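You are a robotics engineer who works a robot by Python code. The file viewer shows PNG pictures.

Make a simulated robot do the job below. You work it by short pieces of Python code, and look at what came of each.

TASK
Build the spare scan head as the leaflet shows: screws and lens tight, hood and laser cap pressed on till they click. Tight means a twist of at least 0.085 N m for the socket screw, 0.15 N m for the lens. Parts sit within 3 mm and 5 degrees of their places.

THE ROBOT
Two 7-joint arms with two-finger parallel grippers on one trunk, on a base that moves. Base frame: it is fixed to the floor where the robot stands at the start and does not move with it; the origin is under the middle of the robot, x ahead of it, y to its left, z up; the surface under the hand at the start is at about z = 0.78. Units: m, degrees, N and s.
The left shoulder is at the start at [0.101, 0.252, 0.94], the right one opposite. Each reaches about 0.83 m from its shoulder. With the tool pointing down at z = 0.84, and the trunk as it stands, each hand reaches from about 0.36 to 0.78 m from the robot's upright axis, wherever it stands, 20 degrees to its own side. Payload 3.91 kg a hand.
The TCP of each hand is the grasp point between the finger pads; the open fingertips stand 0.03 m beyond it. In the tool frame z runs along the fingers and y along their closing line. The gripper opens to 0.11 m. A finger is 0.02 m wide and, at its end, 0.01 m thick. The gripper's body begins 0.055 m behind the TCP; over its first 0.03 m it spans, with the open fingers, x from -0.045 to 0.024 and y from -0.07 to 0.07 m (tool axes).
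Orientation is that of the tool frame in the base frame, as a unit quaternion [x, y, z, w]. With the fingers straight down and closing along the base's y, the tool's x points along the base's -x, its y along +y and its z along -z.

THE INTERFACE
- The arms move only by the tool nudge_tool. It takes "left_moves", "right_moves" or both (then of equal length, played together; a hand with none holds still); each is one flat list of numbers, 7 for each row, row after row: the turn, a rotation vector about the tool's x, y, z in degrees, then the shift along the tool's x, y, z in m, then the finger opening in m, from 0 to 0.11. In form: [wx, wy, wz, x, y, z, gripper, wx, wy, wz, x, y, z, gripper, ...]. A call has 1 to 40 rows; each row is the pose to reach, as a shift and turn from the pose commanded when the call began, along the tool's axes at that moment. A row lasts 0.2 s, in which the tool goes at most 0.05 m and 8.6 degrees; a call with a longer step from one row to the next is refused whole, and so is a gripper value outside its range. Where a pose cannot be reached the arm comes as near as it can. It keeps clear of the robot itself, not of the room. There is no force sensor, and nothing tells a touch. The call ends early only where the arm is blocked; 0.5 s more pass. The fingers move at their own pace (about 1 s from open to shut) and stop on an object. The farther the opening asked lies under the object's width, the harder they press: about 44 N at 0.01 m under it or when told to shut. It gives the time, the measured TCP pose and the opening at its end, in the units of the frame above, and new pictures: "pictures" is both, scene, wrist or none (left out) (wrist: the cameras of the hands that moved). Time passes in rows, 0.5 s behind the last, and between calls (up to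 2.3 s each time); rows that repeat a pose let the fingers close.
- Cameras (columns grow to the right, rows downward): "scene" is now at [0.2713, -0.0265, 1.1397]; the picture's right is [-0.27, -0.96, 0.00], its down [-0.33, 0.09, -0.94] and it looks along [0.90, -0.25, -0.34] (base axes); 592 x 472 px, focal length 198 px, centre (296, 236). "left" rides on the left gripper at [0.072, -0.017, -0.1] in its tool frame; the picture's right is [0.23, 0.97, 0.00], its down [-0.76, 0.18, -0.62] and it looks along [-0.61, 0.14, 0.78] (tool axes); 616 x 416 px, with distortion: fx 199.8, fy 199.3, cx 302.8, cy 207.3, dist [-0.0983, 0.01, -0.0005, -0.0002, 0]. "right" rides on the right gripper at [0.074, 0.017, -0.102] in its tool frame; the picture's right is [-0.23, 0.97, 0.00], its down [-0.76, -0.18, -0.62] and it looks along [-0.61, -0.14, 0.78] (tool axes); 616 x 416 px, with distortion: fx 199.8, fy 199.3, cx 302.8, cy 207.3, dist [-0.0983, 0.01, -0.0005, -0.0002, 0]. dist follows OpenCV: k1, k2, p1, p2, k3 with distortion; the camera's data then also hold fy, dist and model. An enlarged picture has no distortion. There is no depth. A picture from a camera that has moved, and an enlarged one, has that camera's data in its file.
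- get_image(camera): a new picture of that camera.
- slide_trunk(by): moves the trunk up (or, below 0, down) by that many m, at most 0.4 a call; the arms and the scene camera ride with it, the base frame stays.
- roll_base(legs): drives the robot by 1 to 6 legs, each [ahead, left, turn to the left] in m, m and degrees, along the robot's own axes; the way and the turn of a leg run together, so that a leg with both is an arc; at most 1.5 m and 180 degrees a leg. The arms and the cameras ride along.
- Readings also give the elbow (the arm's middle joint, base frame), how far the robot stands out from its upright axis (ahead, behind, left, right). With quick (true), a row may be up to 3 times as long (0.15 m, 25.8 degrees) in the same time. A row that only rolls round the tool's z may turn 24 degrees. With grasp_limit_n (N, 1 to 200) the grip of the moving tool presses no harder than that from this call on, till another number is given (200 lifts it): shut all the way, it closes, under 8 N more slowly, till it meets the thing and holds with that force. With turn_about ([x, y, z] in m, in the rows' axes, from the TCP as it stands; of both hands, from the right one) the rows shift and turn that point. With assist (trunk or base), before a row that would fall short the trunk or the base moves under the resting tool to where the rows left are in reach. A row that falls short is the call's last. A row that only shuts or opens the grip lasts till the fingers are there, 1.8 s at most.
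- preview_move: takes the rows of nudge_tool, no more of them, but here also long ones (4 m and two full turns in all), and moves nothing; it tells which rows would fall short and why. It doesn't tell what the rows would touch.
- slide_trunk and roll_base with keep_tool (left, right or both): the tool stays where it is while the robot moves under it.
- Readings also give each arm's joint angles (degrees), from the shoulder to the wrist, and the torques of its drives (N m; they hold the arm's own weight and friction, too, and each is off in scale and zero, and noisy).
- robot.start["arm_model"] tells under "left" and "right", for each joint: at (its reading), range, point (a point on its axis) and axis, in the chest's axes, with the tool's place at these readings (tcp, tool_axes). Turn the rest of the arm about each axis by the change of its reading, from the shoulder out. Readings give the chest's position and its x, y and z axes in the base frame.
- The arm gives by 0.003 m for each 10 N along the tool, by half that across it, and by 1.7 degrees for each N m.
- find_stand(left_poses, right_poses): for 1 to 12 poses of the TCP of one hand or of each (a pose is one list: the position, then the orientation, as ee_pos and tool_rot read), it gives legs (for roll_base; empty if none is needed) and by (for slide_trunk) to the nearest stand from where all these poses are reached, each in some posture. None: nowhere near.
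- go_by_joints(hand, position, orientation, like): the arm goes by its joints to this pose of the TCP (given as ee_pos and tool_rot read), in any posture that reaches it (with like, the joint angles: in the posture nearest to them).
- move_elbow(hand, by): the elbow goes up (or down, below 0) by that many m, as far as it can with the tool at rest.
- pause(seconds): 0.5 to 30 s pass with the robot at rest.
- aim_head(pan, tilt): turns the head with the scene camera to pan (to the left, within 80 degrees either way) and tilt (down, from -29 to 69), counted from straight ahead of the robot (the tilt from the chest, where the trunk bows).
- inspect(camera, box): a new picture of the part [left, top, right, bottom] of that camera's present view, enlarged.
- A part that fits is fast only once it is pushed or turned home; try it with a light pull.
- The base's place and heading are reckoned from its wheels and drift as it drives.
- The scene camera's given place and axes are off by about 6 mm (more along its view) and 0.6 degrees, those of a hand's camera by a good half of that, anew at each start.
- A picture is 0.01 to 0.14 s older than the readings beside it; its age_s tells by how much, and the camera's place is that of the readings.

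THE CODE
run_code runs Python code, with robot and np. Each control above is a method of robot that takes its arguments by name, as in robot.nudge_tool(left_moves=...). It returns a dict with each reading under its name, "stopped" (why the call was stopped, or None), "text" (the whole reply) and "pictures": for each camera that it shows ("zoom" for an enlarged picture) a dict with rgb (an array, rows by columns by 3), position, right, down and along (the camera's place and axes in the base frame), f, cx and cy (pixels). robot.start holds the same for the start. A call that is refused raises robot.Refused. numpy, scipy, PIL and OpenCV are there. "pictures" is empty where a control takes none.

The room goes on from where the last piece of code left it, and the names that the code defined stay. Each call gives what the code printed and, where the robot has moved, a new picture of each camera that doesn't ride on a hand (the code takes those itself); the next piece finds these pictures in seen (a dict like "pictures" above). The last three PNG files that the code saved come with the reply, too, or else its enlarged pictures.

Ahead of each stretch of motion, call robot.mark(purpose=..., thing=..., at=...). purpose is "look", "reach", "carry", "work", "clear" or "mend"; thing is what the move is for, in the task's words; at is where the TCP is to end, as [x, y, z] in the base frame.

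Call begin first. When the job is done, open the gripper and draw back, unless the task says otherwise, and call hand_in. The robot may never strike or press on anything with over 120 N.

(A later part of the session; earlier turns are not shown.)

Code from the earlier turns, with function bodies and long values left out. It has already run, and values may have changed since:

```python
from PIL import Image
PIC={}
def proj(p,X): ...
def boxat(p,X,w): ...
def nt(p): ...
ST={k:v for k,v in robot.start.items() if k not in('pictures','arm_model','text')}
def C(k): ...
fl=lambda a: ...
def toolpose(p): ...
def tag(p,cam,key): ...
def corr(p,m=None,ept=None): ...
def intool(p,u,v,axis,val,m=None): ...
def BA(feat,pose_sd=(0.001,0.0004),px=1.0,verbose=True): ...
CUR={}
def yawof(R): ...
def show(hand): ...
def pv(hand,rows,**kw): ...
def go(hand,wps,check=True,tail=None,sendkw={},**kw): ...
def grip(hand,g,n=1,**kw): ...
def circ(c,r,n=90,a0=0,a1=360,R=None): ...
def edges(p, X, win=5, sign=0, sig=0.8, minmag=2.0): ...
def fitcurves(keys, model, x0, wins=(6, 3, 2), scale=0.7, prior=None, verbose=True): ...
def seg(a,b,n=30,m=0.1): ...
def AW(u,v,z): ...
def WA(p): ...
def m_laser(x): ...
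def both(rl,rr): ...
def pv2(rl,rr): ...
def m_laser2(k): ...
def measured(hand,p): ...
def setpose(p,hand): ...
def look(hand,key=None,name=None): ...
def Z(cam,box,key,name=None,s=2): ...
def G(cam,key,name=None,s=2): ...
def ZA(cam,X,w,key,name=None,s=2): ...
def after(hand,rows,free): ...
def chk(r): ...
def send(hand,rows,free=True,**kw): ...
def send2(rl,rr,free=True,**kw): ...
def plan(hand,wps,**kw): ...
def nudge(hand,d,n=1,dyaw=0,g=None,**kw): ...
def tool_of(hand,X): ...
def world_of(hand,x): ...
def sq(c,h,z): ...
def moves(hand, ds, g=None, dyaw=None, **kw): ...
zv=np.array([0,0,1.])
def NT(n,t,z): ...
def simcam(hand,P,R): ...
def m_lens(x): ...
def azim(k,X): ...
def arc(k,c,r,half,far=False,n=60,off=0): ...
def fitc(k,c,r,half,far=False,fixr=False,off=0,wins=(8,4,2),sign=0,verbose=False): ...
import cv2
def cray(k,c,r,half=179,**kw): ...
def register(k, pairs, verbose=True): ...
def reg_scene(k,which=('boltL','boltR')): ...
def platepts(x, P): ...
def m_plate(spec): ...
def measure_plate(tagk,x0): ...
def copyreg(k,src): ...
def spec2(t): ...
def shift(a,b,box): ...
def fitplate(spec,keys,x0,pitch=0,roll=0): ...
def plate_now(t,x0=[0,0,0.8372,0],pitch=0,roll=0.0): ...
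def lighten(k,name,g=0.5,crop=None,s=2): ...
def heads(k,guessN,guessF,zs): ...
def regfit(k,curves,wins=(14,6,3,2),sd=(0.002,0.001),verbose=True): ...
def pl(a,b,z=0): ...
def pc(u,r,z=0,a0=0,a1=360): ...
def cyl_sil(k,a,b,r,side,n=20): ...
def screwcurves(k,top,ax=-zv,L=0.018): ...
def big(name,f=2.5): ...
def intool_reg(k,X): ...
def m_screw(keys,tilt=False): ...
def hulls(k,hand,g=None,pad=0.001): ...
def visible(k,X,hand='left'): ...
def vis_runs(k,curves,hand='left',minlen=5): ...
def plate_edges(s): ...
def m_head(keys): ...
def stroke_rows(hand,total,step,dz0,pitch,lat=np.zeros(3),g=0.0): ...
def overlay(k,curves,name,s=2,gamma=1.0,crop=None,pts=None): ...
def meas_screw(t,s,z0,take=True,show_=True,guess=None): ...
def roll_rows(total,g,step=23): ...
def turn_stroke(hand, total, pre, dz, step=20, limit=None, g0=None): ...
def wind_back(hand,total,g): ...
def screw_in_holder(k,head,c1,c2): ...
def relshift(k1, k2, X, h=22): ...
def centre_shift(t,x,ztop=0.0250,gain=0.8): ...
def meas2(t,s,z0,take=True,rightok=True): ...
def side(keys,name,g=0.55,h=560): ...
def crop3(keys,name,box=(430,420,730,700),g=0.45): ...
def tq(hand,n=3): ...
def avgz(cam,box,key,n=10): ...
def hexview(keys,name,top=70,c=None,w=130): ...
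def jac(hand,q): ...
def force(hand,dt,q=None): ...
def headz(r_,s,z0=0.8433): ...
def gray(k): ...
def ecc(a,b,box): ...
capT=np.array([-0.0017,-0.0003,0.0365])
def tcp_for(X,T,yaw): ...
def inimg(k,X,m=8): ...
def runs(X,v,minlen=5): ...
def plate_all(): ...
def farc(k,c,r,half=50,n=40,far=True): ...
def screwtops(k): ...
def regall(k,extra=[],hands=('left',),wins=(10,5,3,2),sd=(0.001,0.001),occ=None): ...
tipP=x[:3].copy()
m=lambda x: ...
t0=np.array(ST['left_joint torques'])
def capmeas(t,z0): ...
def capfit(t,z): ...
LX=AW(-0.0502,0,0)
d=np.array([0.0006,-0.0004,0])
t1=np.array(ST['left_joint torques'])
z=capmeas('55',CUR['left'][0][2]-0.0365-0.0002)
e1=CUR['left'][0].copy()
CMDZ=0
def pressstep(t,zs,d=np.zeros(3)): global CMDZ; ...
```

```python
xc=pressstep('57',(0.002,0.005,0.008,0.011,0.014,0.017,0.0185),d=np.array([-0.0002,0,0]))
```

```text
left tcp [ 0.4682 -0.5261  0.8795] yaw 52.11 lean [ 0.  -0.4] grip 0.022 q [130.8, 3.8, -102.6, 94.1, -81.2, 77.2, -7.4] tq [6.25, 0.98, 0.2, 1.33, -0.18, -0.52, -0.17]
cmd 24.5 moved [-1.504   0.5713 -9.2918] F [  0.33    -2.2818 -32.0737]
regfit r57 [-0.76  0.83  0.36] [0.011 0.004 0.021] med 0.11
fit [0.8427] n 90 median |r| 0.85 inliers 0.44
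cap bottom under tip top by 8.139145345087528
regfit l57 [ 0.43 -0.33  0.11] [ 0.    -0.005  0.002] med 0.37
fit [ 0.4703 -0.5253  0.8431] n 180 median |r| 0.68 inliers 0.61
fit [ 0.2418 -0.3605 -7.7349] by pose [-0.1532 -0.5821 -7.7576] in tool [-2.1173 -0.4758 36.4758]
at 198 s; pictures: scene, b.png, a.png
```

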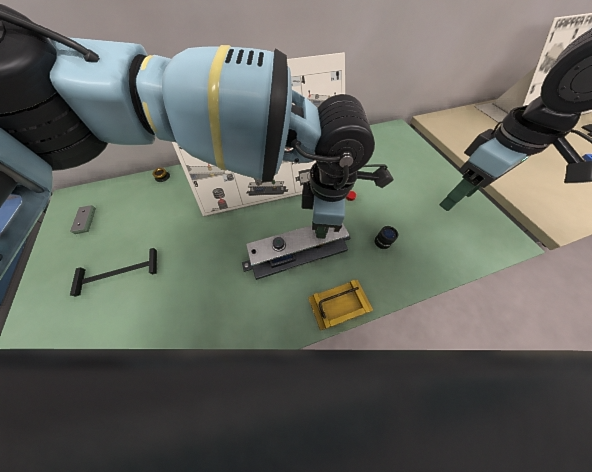

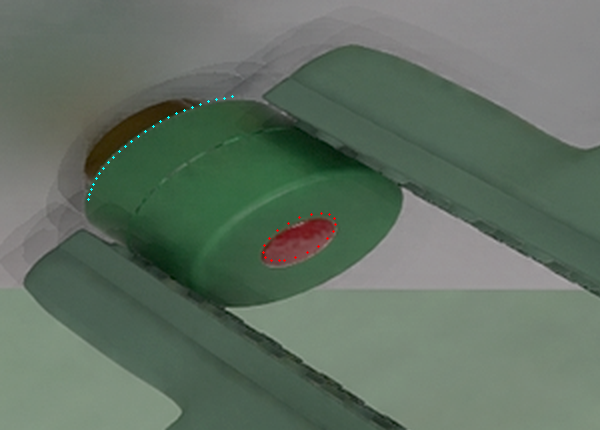

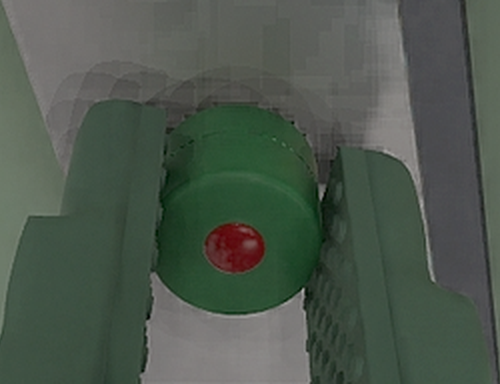

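```python
def cropk(k,box,s,g=0.8): 
    im=overlay(k,[],None,gamma=g).crop(box); return im.resize((im.width*s,im.height*s),Image.BICUBIC)
im=Image.new('RGB',(1600,800))
im.paste(cropk('s48b',(545,485,625,565),10),(0,0)); im.paste(cropk('s48b',(235,770,315,850),10),(800,0)); im.save('a.png')
im=Image.new('RGB',(1600,1000)); im.paste(cropk('s48a',(410,385,540,550),6),(0,0)); im.paste(cropk('s48a',(1020,600,1120,725),8),(800,0)); im.save('b.png')
```

```text
at 198 s; pictures: a.png, b.png
```

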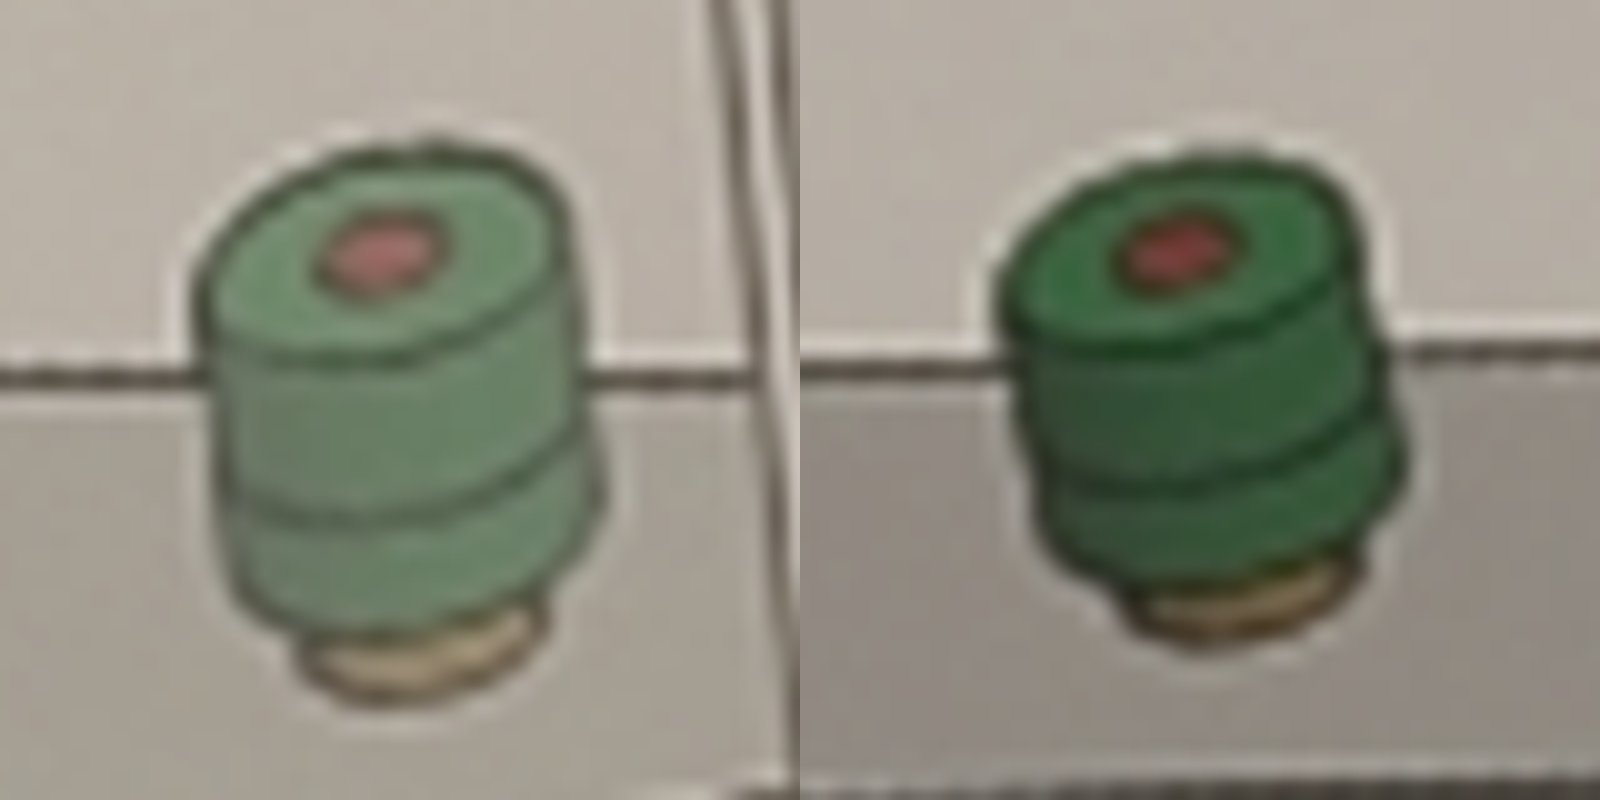

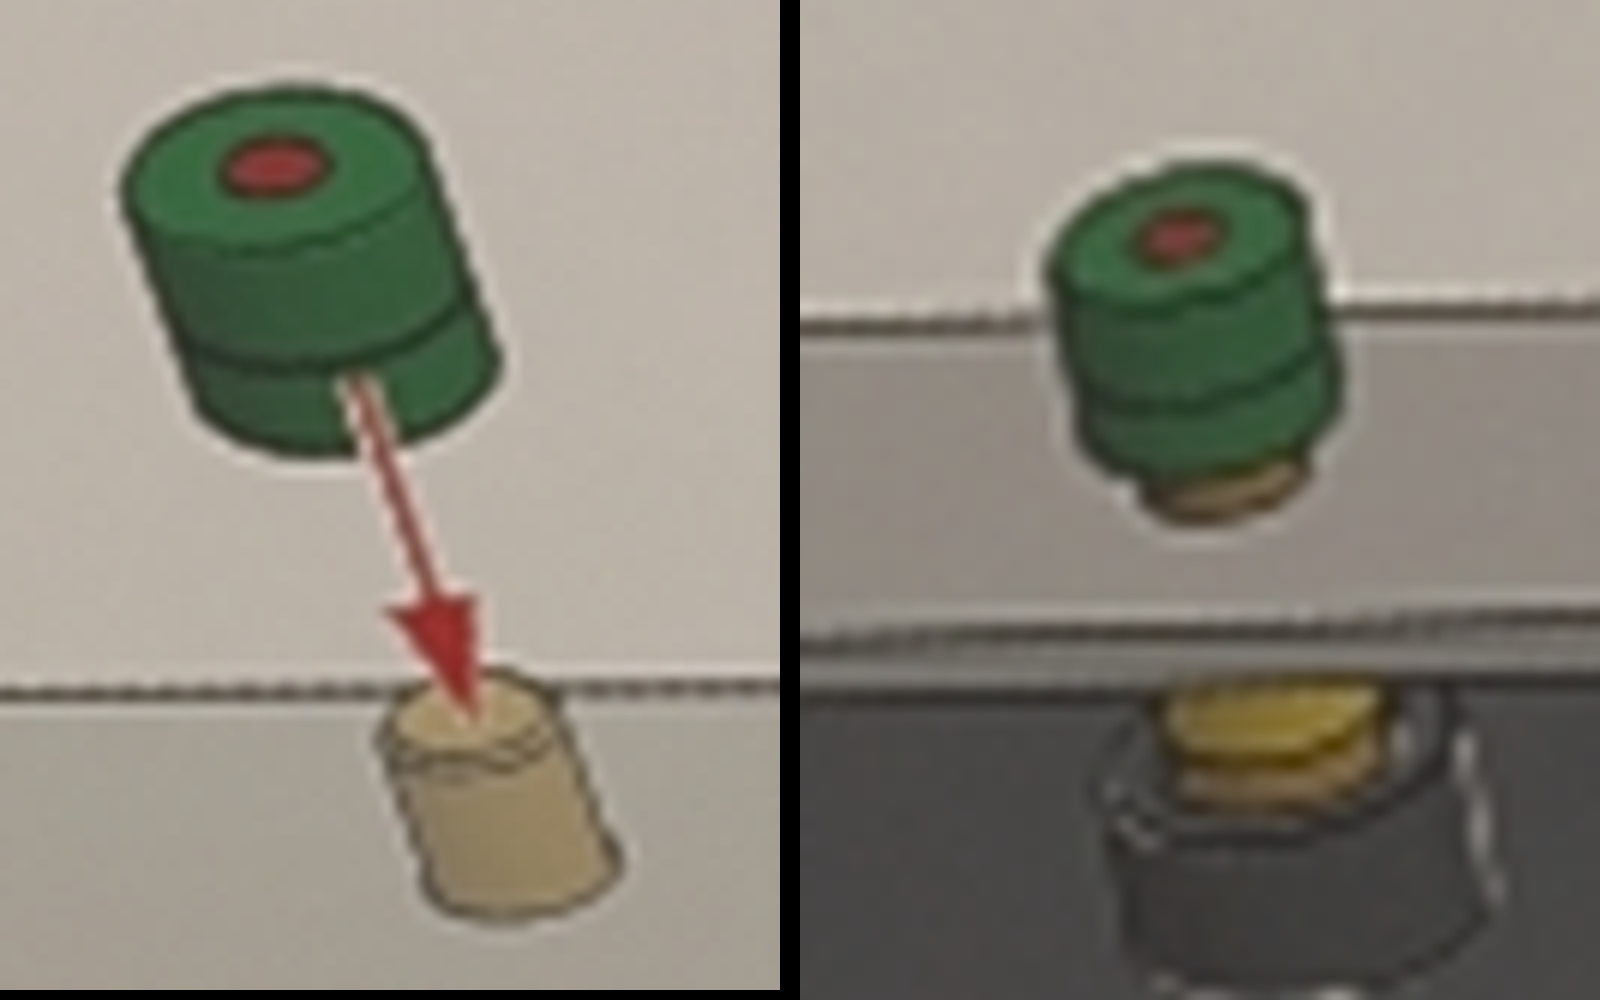

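```python
xc=pressstep('58',(0.003,0.006,0.008),d=np.array([0.0,0.0004,0]))
```

```text
left tcp [ 0.4687 -0.5261  0.8709] yaw 52.28 lean [ 0.23 -0.59] grip 0.0218 q [131.6, 3.5, -104.0, 94.4, -80.9, 75.8, -7.1] tq [6.44, 0.13, 0.45, 1.41, 0.07, -0.3, -0.24]
cmd 32.5 moved [ -1.003    0.5613 -17.8644] F [ -0.4692  -1.5305 -31.3538]
regfit r58 [-0.33  0.4   0.52] [ 0.007 -0.003  0.014] med 0.37
fit [0.8362] n 71 median |r| 0.47 inliers 0.77
cap bottom under tip top by 14.62524190238268
regfit l58 [-0.67 -0.36 -0.19] [ 0.    -0.003  0.   ] med 0.43
fit [ 0.4678 -0.5278  0.8391] n 128 median |r| 0.63 inliers 0.59
fit [ -2.2454  -2.8641 -11.7542] by pose [ -0.6208  -0.7363 -16.6312] in tool [ 1.0045 -0.3627 31.6385]
at 199 s; pictures: scene, b.png, a.png
```

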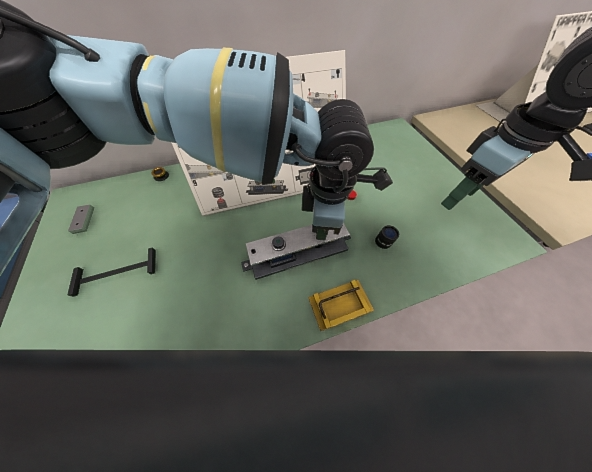

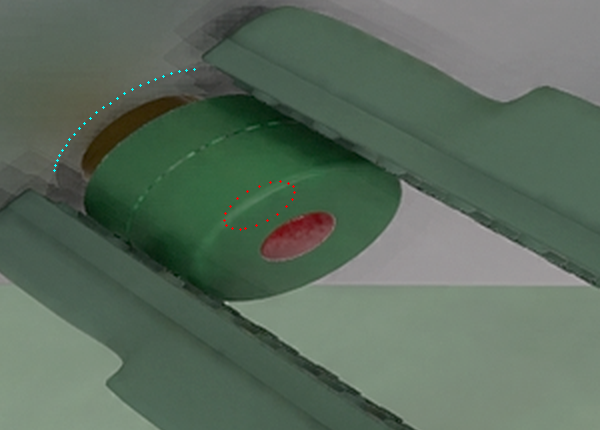

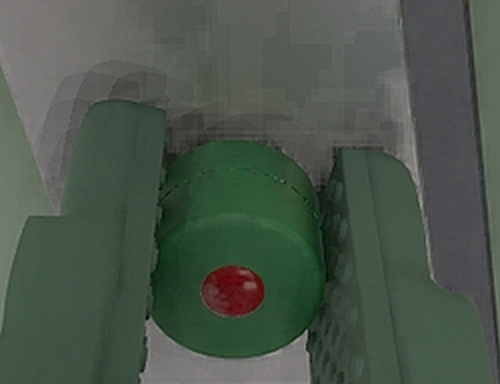

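```python
robot.mark(purpose='work',thing='laser cap',at=fl(CUR['left'][0]+zv*0.008))
r=send('left',moves('left',[zv*z for z in (0.004,0.009,0.013,0.0145)]),free=False); show('left'); print('F',force('left',np.array(ST['left_joint torques'])-t1))
zc=capmeas('59',0.8435); e2=CUR['left'][0].copy()
r=send('left',moves('left',[zv*z for z in (0.0,0.0,0.002,0.004,0.006,0.008)]),free=False,grasp_limit_n=6); show('left'); print('F',force('left',np.array(ST['left_joint torques'])-t1),'moved',(CUR['left'][0]-e2)*1000)
Z('left',[215,85,395,220],'l60'); ZA('right',AW(-0.0499,0,0.852),100,'r60')
im=Image.new('RGB',(1200,860))
for i,k in enumerate(('r59','r60')): im.paste(overlay(k,[],None,gamma=0.7,crop=(300,230,900,660)),(600*i,0))
for i,k in enumerate(('l59','l60')): im.paste(overlay(k,[],None,gamma=0.7,crop=(300,404,900,834)),(600*i,430))
im.save('c.png')
```

```text
left tcp [ 0.4705 -0.5259  0.8707] yaw 52.04 lean [-0.15 -0.29] grip 0.0218 q [131.6, 3.7, -103.8, 94.5, -80.5, 76.1, -7.4] tq [18.09, 3.66, 10.54, 0.21, 0.2, 0.56, -0.14]
F [0.7018 3.3131 2.3848]
regfit r59 [0.02 0.01 0.24] [ 0.005 -0.005 -0.004] med 0.22
fit [0.8436] n 90 median |r| 0.82 inliers 0.48
cap bottom under tip top by 7.288890759294286
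left tcp [ 0.4701 -0.5252  0.879 ] yaw 52.12 lean [-0.03 -0.09] grip 0.0225 q [132.3, 3.8, -103.2, 94.5, -79.8, 77.0, -7.5] tq [18.04, 2.35, 11.02, -0.39, 0.26, 0.26, -0.23]
F [-0.3789  0.8638  1.8717] moved [-0.3601  0.6895  8.3378]
at 202 s; pictures: scene, b.png, a.png, c.png
```

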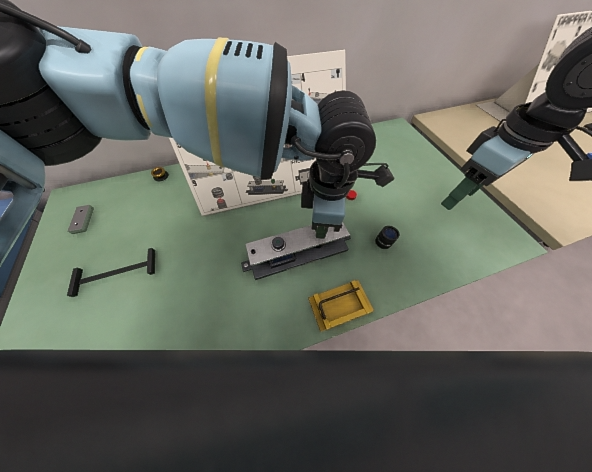

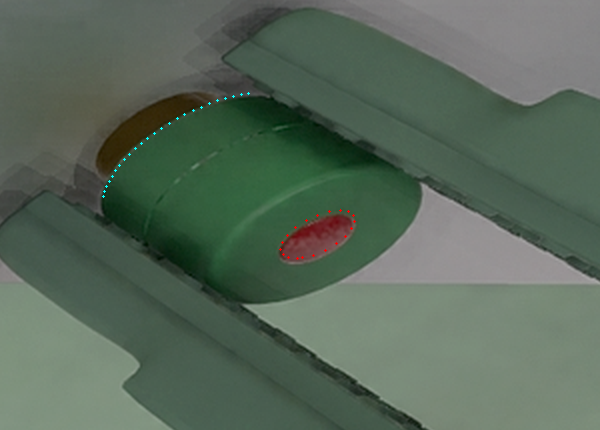

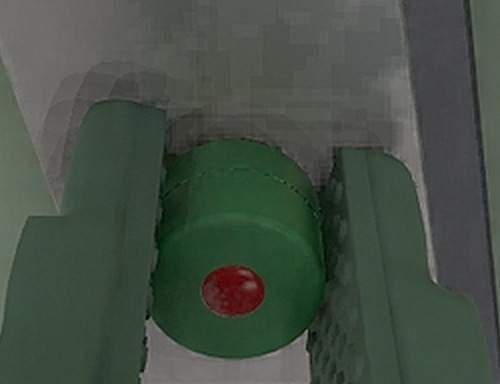

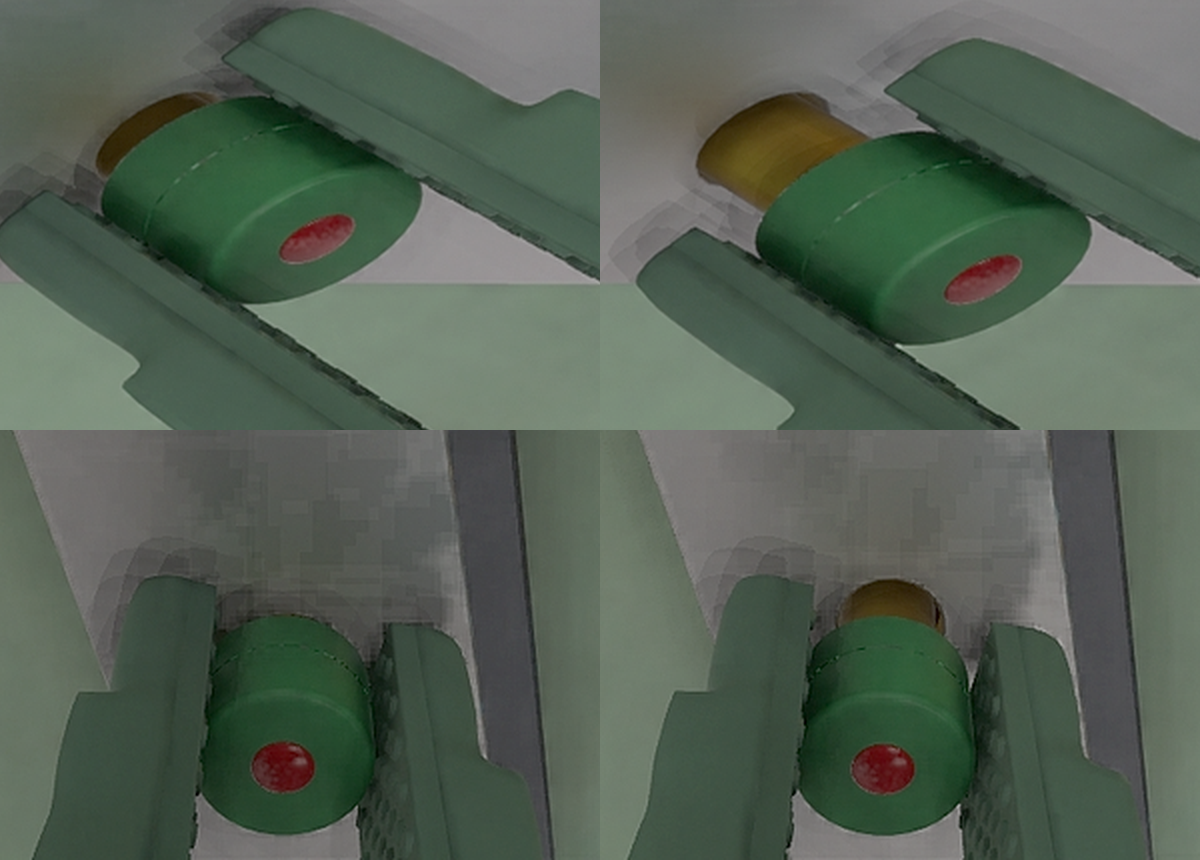

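```python
im=Image.new('RGB',(1600,800))
for i,k in enumerate(('s12','r14')):
    c=2*proj(C(k),LX+zv*0.828)[0]; w=130 if k=='s12' else 220
    im.paste(overlay(k,[circ(LX+zv*z,r,24) for z,r in((0.8505,0.007),(0.8312,0.0095),(0.8212,0.0095))],None,gamma=0.6).crop((int(c[0]-w),int(c[1]-w),int(c[0]+w),int(c[1]+w))).resize((800,800),Image.LANCZOS),(800*i,0))
im.save('a.png')
p=G('right','_tmp'); bx=boxat(corr(p),AW(-0.0502,0,0.845),40)
avgz('right',bx,'r60b',6); PIC['r60b']['rgb']=PIC['r60b']['avg'].astype(np.uint8); overlay('r60b',[],'b.png',gamma=0.5)
```

```text
noise 1.81
at 202 s; pictures: a.png, b.png
```

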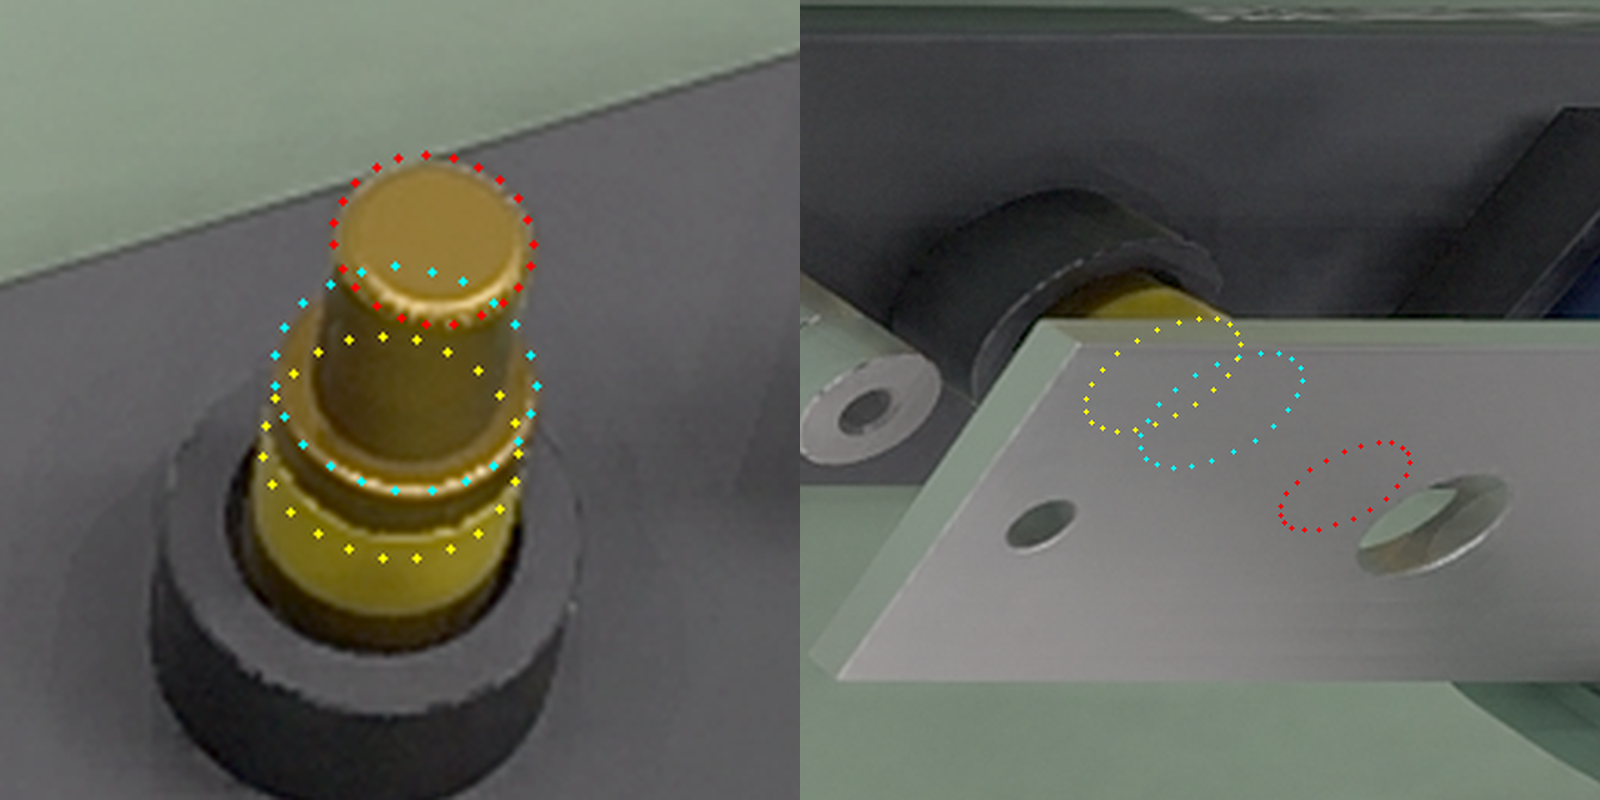

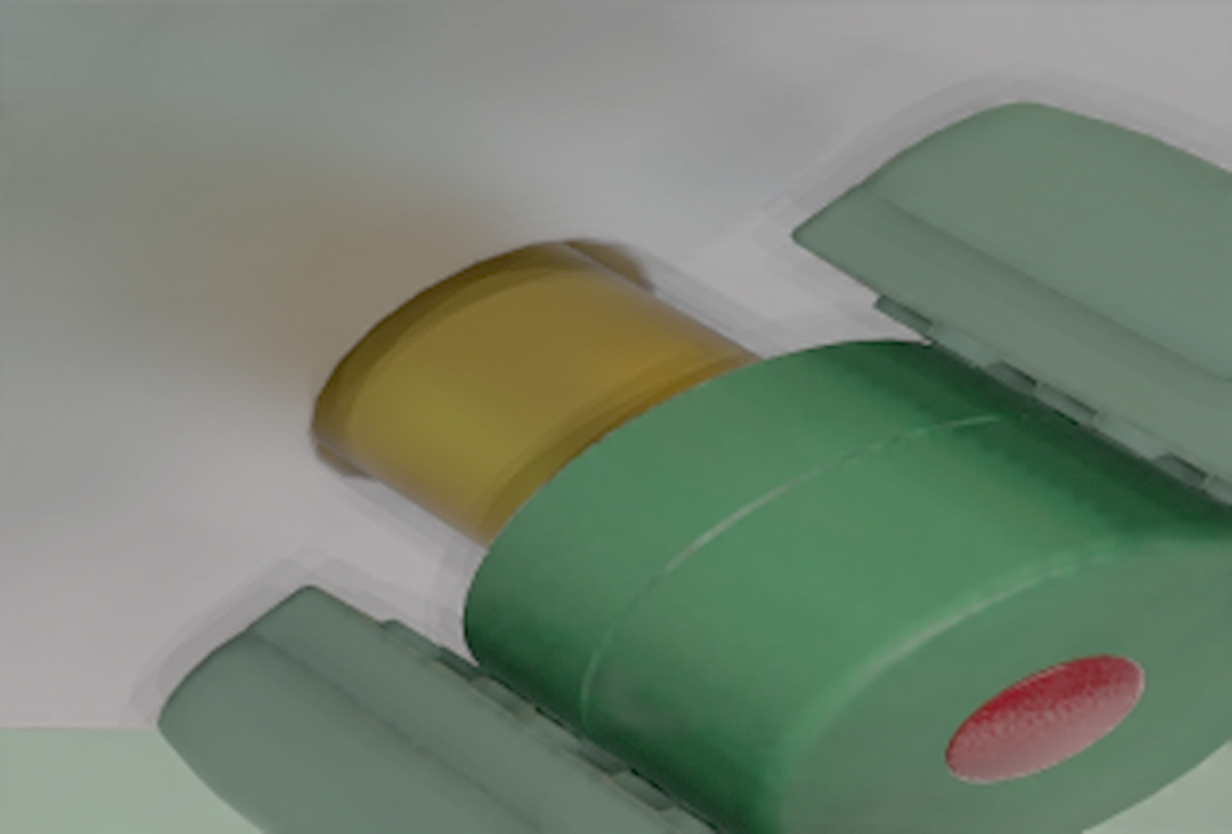

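```python
robot.mark(purpose='mend',thing='laser cap',at=fl(CUR['left'][0]-zv*0.008))
r=send('left',moves('left',[zv*z for z in (0.003,0.014,0.028,0.036,0.028,0.016,0.007,0.003,0.002)]),free=False,grasp_limit_n=200); show('left')
t1=np.array(ST['left_joint torques']); e1=CUR['left'][0].copy(); CMDZ=0
capT=np.array([-0.0019,-0.0003,0.0278])
z=capmeas('61',CUR['left'][0][2]-capT[2]); xc=capfit('61',z)
```

```text
left tcp [ 0.4698 -0.5258  0.8813] yaw 52.09 lean [-0.08 -0.05] grip 0.0217 q [132.1, 3.9, -102.6, 94.5, -80.0, 77.5, -7.5] tq [17.76, 2.47, 10.71, 0.29, 0.1, 0.11, -0.17]
regfit r61 [ 0.01 -0.04  0.09] [ 0.002 -0.002 -0.003] med 0.24
fit [0.8548] n 90 median |r| 0.81 inliers 0.46
cap bottom under tip top by -3.8870339354355465
regfit l61 [-0.19  0.33  0.47] [ 0.002 -0.003  0.002] med 0.32
fit [ 0.4717 -0.5233  0.8536] n 180 median |r| 0.56 inliers 0.71
fit [1.6742 1.6063 2.7328] by pose [0.9667 0.7442 3.0691] in tool [-3.0154 -0.3288 28.1345]
at 204 s; pictures: scene, b.png, a.png
```

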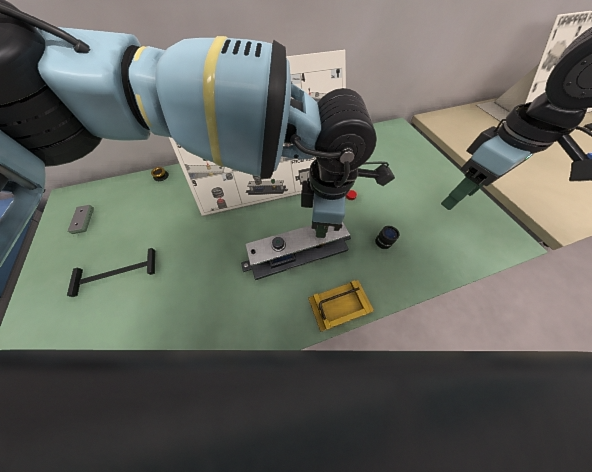

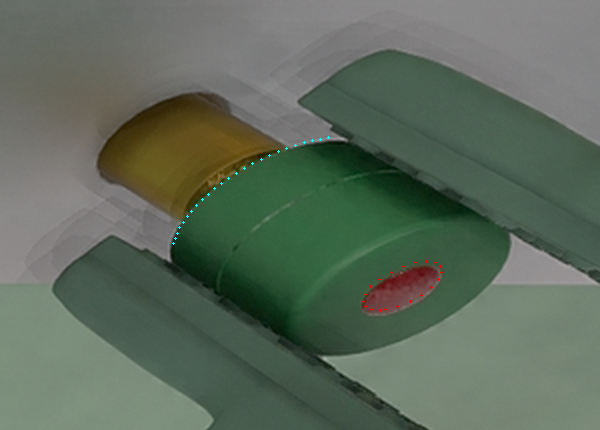

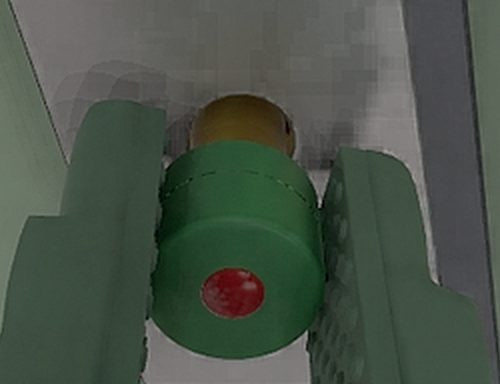

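```python
xc=pressstep('62',(0.0,0.002,0.0045,0.0065),d=np.array([-0.0013,-0.0012,0]))
```

```text
left tcp [ 0.4686 -0.5269  0.8785] yaw 52.07 lean [ 0.14 -0.01] grip 0.0217 q [131.7, 3.4, -102.8, 94.2, -80.5, 77.4, -7.2] tq [15.03, 1.82, 8.94, 0.01, 0.13, -0.13, -0.21]
cmd 6.5 moved [-1.2651 -1.0688 -2.7907] F [-0.2219 -1.8862 -7.1481]
regfit r62 [-0.15  0.25  0.26] [ 0.006 -0.002  0.004] med 0.31
fit [0.8401] n 55 median |r| 0.57 inliers 0.62
cap bottom under tip top by 10.71127863945276
regfit l62 [-0.9  -0.2  -0.56] [ 0.    -0.002  0.004] med 0.39
fit [ 0.4693 -0.5256  0.8408] n 117 median |r| 0.51 inliers 0.65
fit [ -0.7357  -0.7059 -10.0394] by pose [-0.8974 -0.8305 -0.7485] in tool [-2.0841 -0.332  37.0912]
at 205 s; pictures: scene, b.png, a.png
```

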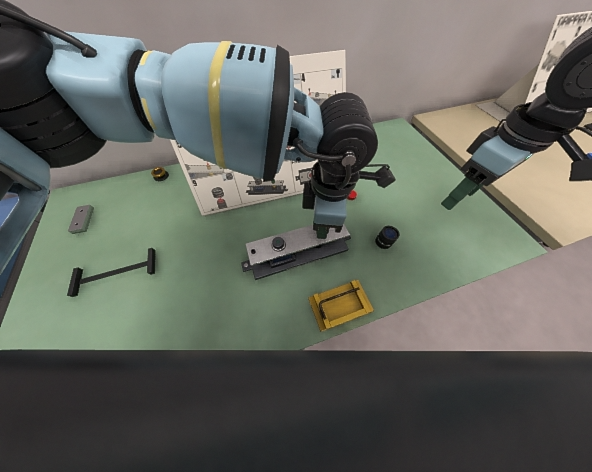

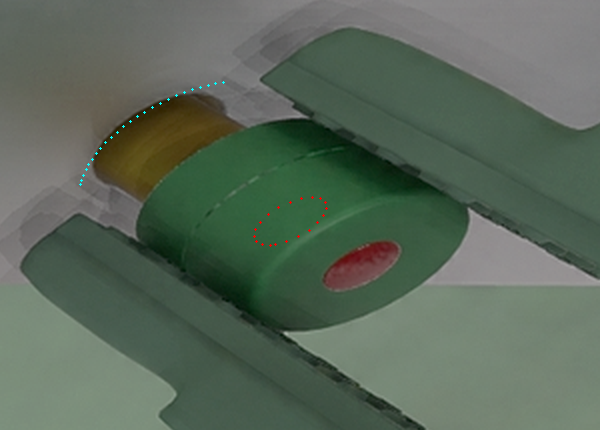

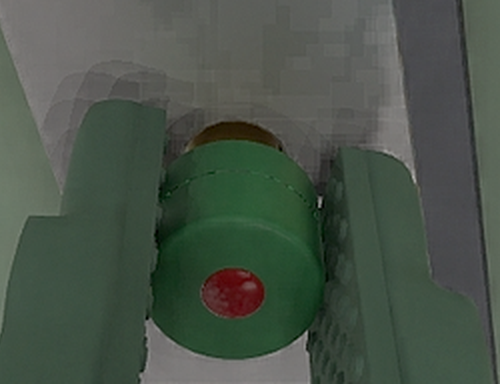

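```python
xc=capfit('62',tipP[2]-0.0008)
def pressstep(t,zs,d=np.zeros(3),**kw):
    global CMDZ
    r=send('left',moves('left',[d-zv*z for z in zs]),free=False,**kw); CMDZ+=zs[-1]; show('left')
    print('cmd',round(CMDZ*1000,1),'moved',(CUR['left'][0]-e1)*1000,'F',force('left',np.array(ST['left_joint torques'])-t1))
    z=capmeas(t,CUR['left'][0][2]-capT[2]); return capfit(t,z)
xc=pressstep('63',(0.0,),d=np.array([0.0007,0.0008,0]))
```

```text
regfit l62 [-0.9  -0.2  -0.56] [ 0.    -0.002  0.004] med 0.39
fit [ 0.4698 -0.5252  0.8502] n 180 median |r| 0.59 inliers 0.67
fit [-0.2911 -0.2722 -0.6714] by pose [-0.8974 -0.8305 -0.7485] in tool [-2.7132 -0.4353 27.7244]
left tcp [ 0.4698 -0.5262  0.8754] yaw 52.11 lean [0.03 0.04] grip 0.0217 q [131.4, 3.6, -103.1, 94.4, -80.7, 77.1, -7.3] tq [17.52, 3.1, 10.48, 0.19, 0.13, 0.08, -0.18]
cmd 6.5 moved [-0.008  -0.4202 -5.8364] F [ 0.5622  0.1817 -0.5008]
regfit r63 [-0.13 -0.11 -0.03] [ 0.     0.    -0.002] med 0.42
fit [0.8469] n 90 median |r| 0.63 inliers 0.63
cap bottom under tip top by 3.9824653253789366
regfit l63 [-1.28 -0.09 -1.13] [ 0.    -0.     0.001] med 0.39
fit [ 0.4704 -0.5246  0.8469] n 180 median |r| 0.44 inliers 0.7
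fit [ 0.3701  0.326  -3.9374] by pose [-0.075  -0.0577 -4.3699] in tool [-2.4765 -0.4156 27.368 ]
at 206 s; pictures: scene, b.png, a.png
```

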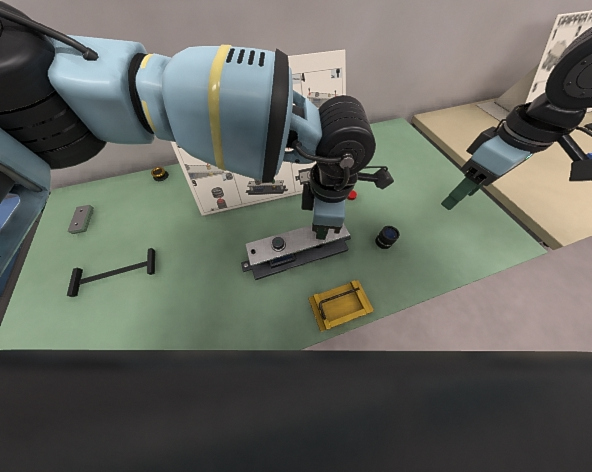

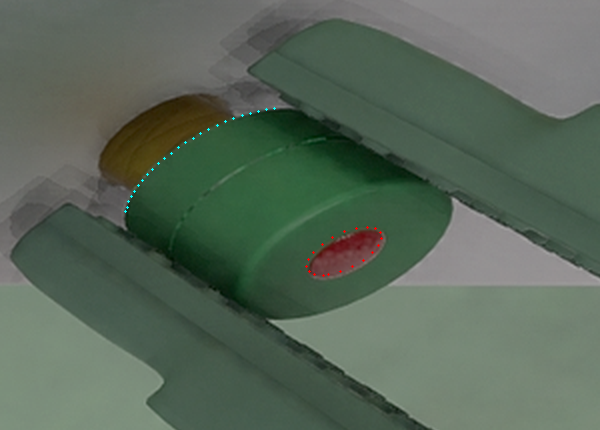

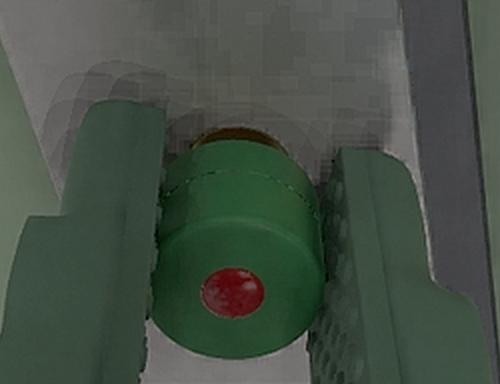

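```python
robot.mark(purpose='work',thing='laser cap',at=fl(CUR['left'][0]-zv*0.003))
xc=pressstep('64',(0.0015,0.003))
xc=pressstep('65',(0.0015,0.003))
```

```text
left tcp [ 0.4689 -0.5255  0.8731] yaw 52.10 lean [0.02 0.04] grip 0.0217 q [131.2, 3.6, -103.2, 94.4, -80.9, 76.9, -7.2] tq [17.35, 1.95, 10.03, -0.38, 0.2, 0.14, -0.2]
cmd 9.5 moved [-0.9785  0.2727 -8.1476] F [ 0.3722 -0.7446 -1.9403]
regfit r64 [-0.05 -0.03  0.14] [ 0.003 -0.003 -0.002] med 0.27
fit [0.8449] n 90 median |r| 0.73 inliers 0.57
cap bottom under tip top by 5.99811969434938
regfit l64 [-0.24 -0.57 -0.84] [-0.    -0.003  0.002] med 0.42
fit [ 0.4706 -0.5242  0.8446] n 178 median |r| 0.54 inliers 0.7
fit [ 0.593   0.7139 -6.2667] by pose [-0.0079  0.161  -6.3832] in tool [-2.7054 -0.4346 27.684 ]
left tcp [ 0.4688 -0.5256  0.8729] yaw 52.10 lean [ 0.07 -0.05] grip 0.0217 q [131.2, 3.6, -103.2, 94.3, -81.0, 76.9, -7.2] tq [15.15, 1.51, 8.34, -0.14, 0.1, -0.04, -0.2]
cmd 12.5 moved [-1.0723  0.2143 -8.3697] F [ 0.2085 -1.7606 -7.9774]
regfit r65 [-0.14  0.17  0.22] [ 0.006 -0.002  0.001] med 0.25
fit [0.8446] n 90 median |r| 0.62 inliers 0.58
cap bottom under tip top by 6.284885508641924
regfit l65 [-0.22 -0.52 -0.79] [-0.    -0.003 -0.   ] med 0.37
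fit [ 0.4707 -0.5242  0.8443] n 180 median |r| 0.57 inliers 0.66
fit [ 0.6131  0.7206 -6.5539] by pose [-0.0553  0.1093 -6.5608] in tool [-2.793  -0.4519 27.7935]
at 207 s; pictures: scene, b.png, a.png
```

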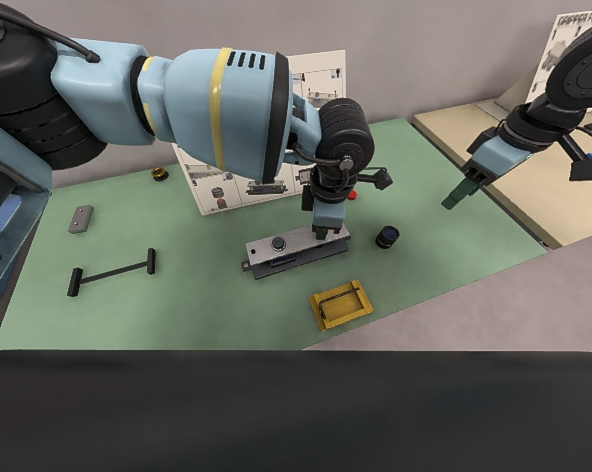

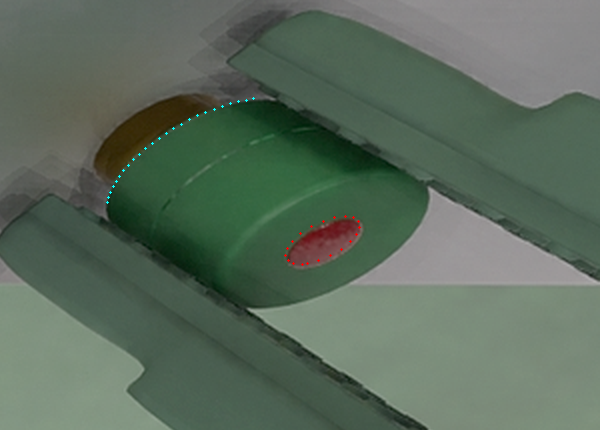

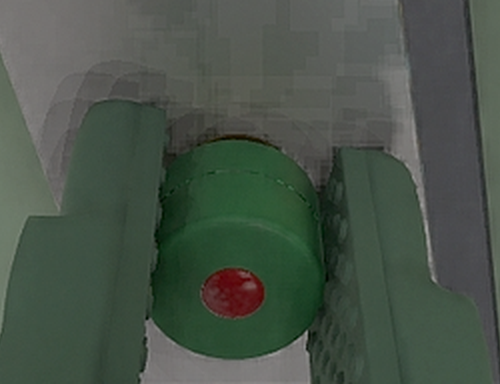

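```python
for t,z in (('52',0.8443),('53',0.8436),('57',0.8431),('58',0.8430),('59',0.8436),('64',0.8446),('65',0.8443)):
    k='r'+t; p=C(k); im=PIC[k]['rgb'].astype(float); red=(im[:,:,0]>im[:,:,1]+12)&(im[:,:,2]>im[:,:,1]-6)
    n,lab,stt,cen=cv2.connectedComponentsWithStats(red.astype(np.uint8)); c0=proj(p,np.r_[tipP[:2],z+0.0173])[0]
    i=min(range(1,n),key=lambda i:np.linalg.norm(cen[i]-c0)+(1e3 if stt[i,4]<200 else 0))
    print(t,'dot',cen[i].round(2),stt[i,4])
    xc=capfit(t,z)
```

```text
52 dot [310.82 235.76] 495
regfit l52 [-0.29 -0.31  6.74] [ 0.003 -0.003  0.005] med 0.4
fit [ 0.4696 -0.5256  0.8451] n 180 median |r| 0.59 inliers 0.68
fit [-0.442  -0.7211 -5.7597] by pose [-0.1236  0.3215  0.971 ] in tool [-0.8803 -0.6787 34.5312]
53 dot [304.11 234.32] 496
regfit l53 [-0.24 -0.31  5.69] [ 0.003 -0.004  0.005] med 0.41
fit [ 0.4693 -0.5259  0.8443] n 180 median |r| 0.57 inliers 0.64
fit [-0.7236 -1.0185 -6.522 ] by pose [-0.0772  0.3288 -0.0718] in tool [-0.4384 -0.6074 34.2503]
57 dot [298.79 235.88] 506
regfit l57 [-0.09 -0.83  5.64] [ 0.002 -0.005  0.006] med 0.41
fit [ 0.4698 -0.526   0.8437] n 180 median |r| 0.52 inliers 0.67
fit [-0.2391 -1.0749 -7.1706] by pose [ 0.0744 -0.2009 -0.1292] in tool [-1.0163 -0.5784 34.8417]
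58 dot [298.48 232.88] 509
regfit l58 [-0.61 -1.22 -1.65] [-0.002 -0.002  0.005] med 0.51
fit [ 0.4709 -0.5248  0.8421] n 180 median |r| 0.82 inliers 0.49
fit [ 0.8721  0.0934 -8.7806] by pose [-0.4536 -0.59   -7.4206] in tool [-3.2534 -0.9242 29.1612]
59 dot [308.1  234.13] 512
regfit l59 [-0.09 -0.7  -1.62] [-0.001 -0.003 -0.   ] med 0.37
fit [ 0.4707 -0.5247  0.8436] n 179 median |r| 0.58 inliers 0.57
fit [ 0.637   0.183  -7.2868] by pose [ 0.0759 -0.0774 -7.386 ] in tool [-2.4501 -0.5829 27.7013]
64 dot [314.73 236.41] 507
regfit l64 [-0.18 -0.46 -0.69] [-0.    -0.003  0.002] med 0.43
fit [ 0.4706 -0.5242  0.8446] n 178 median |r| 0.57 inliers 0.69
fit [ 0.554   0.6685 -6.2298] by pose [-0.0146  0.1723 -6.4588] in tool [-2.6409 -0.4442 27.5713]
65 dot [311.87 236.2 ] 497
regfit l65 [-0.22 -0.52 -0.79] [-0.    -0.003 -0.   ] med 0.37
fit [ 0.4707 -0.5242  0.8443] n 180 median |r| 0.57 inliers 0.67
fit [ 0.6102  0.7185 -6.5527] by pose [-0.0553  0.1093 -6.5608] in tool [-2.7896 -0.4509 27.7923]
at 207 s; pictures: none, as the robot has not moved
```

```python
for t in ('66','67','68'):
    xc=pressstep(t,(0.002,))
    if (tipP[2]-xc[2])>0.0072: break
```

```text
left tcp [ 0.4687 -0.5258  0.871 ] yaw 52.08 lean [0.2  0.07] grip 0.0217 q [131.1, 3.5, -103.3, 94.2, -81.1, 76.9, -7.2] tq [14.35, 1.47, 7.91, 0.1, 0.22, -0.27, -0.24]
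cmd 14.5 moved [ -1.1243  -0.0176 -10.2272] F [-0.3017 -2.1177 -9.8735]
regfit r66 [-0.31  0.26  0.25] [ 0.006 -0.001  0.007] med 0.24
fit [0.8437] n 90 median |r| 0.65 inliers 0.58
cap bottom under tip top by 7.154281615219693
regfit l66 [-0.01 -0.25 -0.06] [ 0.    -0.004  0.001] med 0.42
fit [ 0.4707 -0.5242  0.8434] n 179 median |r| 0.54 inliers 0.65
fit [ 0.6884  0.7337 -7.4763] by pose [ 0.1705  0.2029 -7.6746] in tool [-2.6376 -0.3828 27.6041]
at 207 s; pictures: scene, b.png, a.png
```

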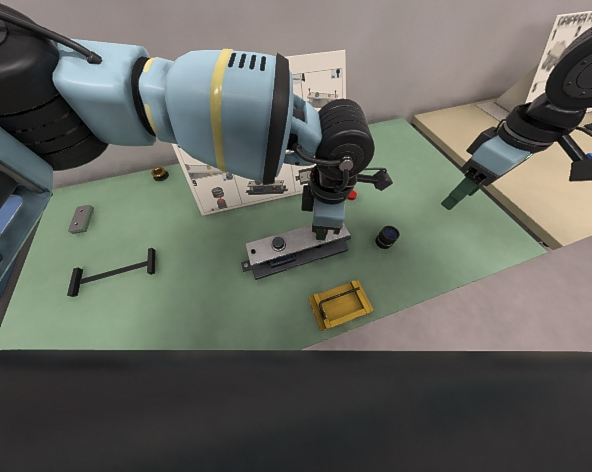

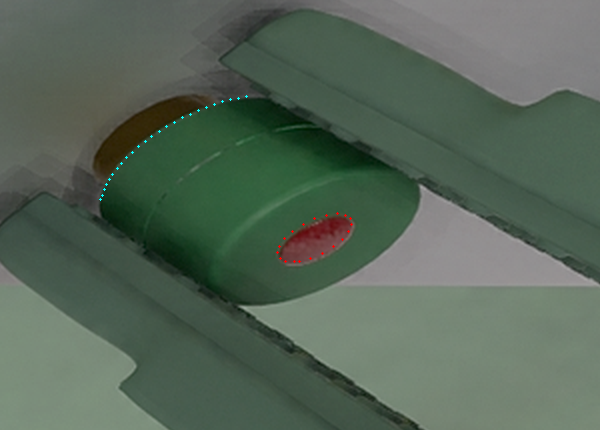

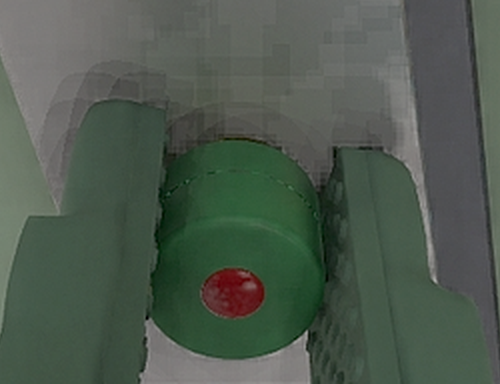

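```python
r=send('left',moves('left',[-zv*z for z in (0.002,0.0035,0.0,-0.0032,-0.0032)],g=[0,0,0,0,0.026]),free=False); show('left')
z=capmeas('69',0.8434); e2=CUR['left'][0].copy()
r=send('left',moves('left',[zv*z for z in (0.0,0.0,0.0,0.002,0.004,0.006)],g=[0]*6),free=False,grasp_limit_n=2); show('left'); print('F',force('left',np.array(ST['left_joint torques'])-t1),'moved',(CUR['left'][0]-e2)*1000)
Z('left',[215,85,395,220],'l70'); ZA('right',AW(-0.0499,0,0.852),100,'r70')
def four(a,b,name='c.png',rc=(300,230,900,660),lc=(300,404,900,834)):
    im=Image.new('RGB',(1200,860))
    for i,t in enumerate((a,b)):
        im.paste(overlay('r'+t,[],None,gamma=0.7,crop=rc),(600*i,0)); im.paste(overlay('l'+t,[],None,gamma=0.7,crop=lc),(600*i,430))
    im.save(name)
four('69','70')
```

```text
left tcp [ 0.4699 -0.5264  0.8688] yaw 52.11 lean [0.19 0.09] grip 0.026 q [131.0, 3.5, -103.4, 94.3, -81.2, 76.9, -7.1] tq [17.53, 3.05, 10.52, -0.06, 0.19, 0.17, -0.18]
regfit r69 [ 0.06 -0.04  0.14] [ 0.003 -0.004 -0.005] med 0.19
fit [0.8437] n 90 median |r| 0.77 inliers 0.54
cap bottom under tip top by 7.152430521297992
left tcp [ 0.4688 -0.5257  0.8743] yaw 52.08 lean [0.15 0.08] grip 0.0228 q [131.3, 3.6, -103.0, 94.4, -80.9, 77.2, -7.2] tq [19.83, 3.44, 12.07, -0.37, 0.17, 0.25, -0.21]
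F [1.103  0.6755 5.2934] moved [-1.0201  0.6692  5.4729]
at 211 s; pictures: scene, b.png, a.png, c.png
```

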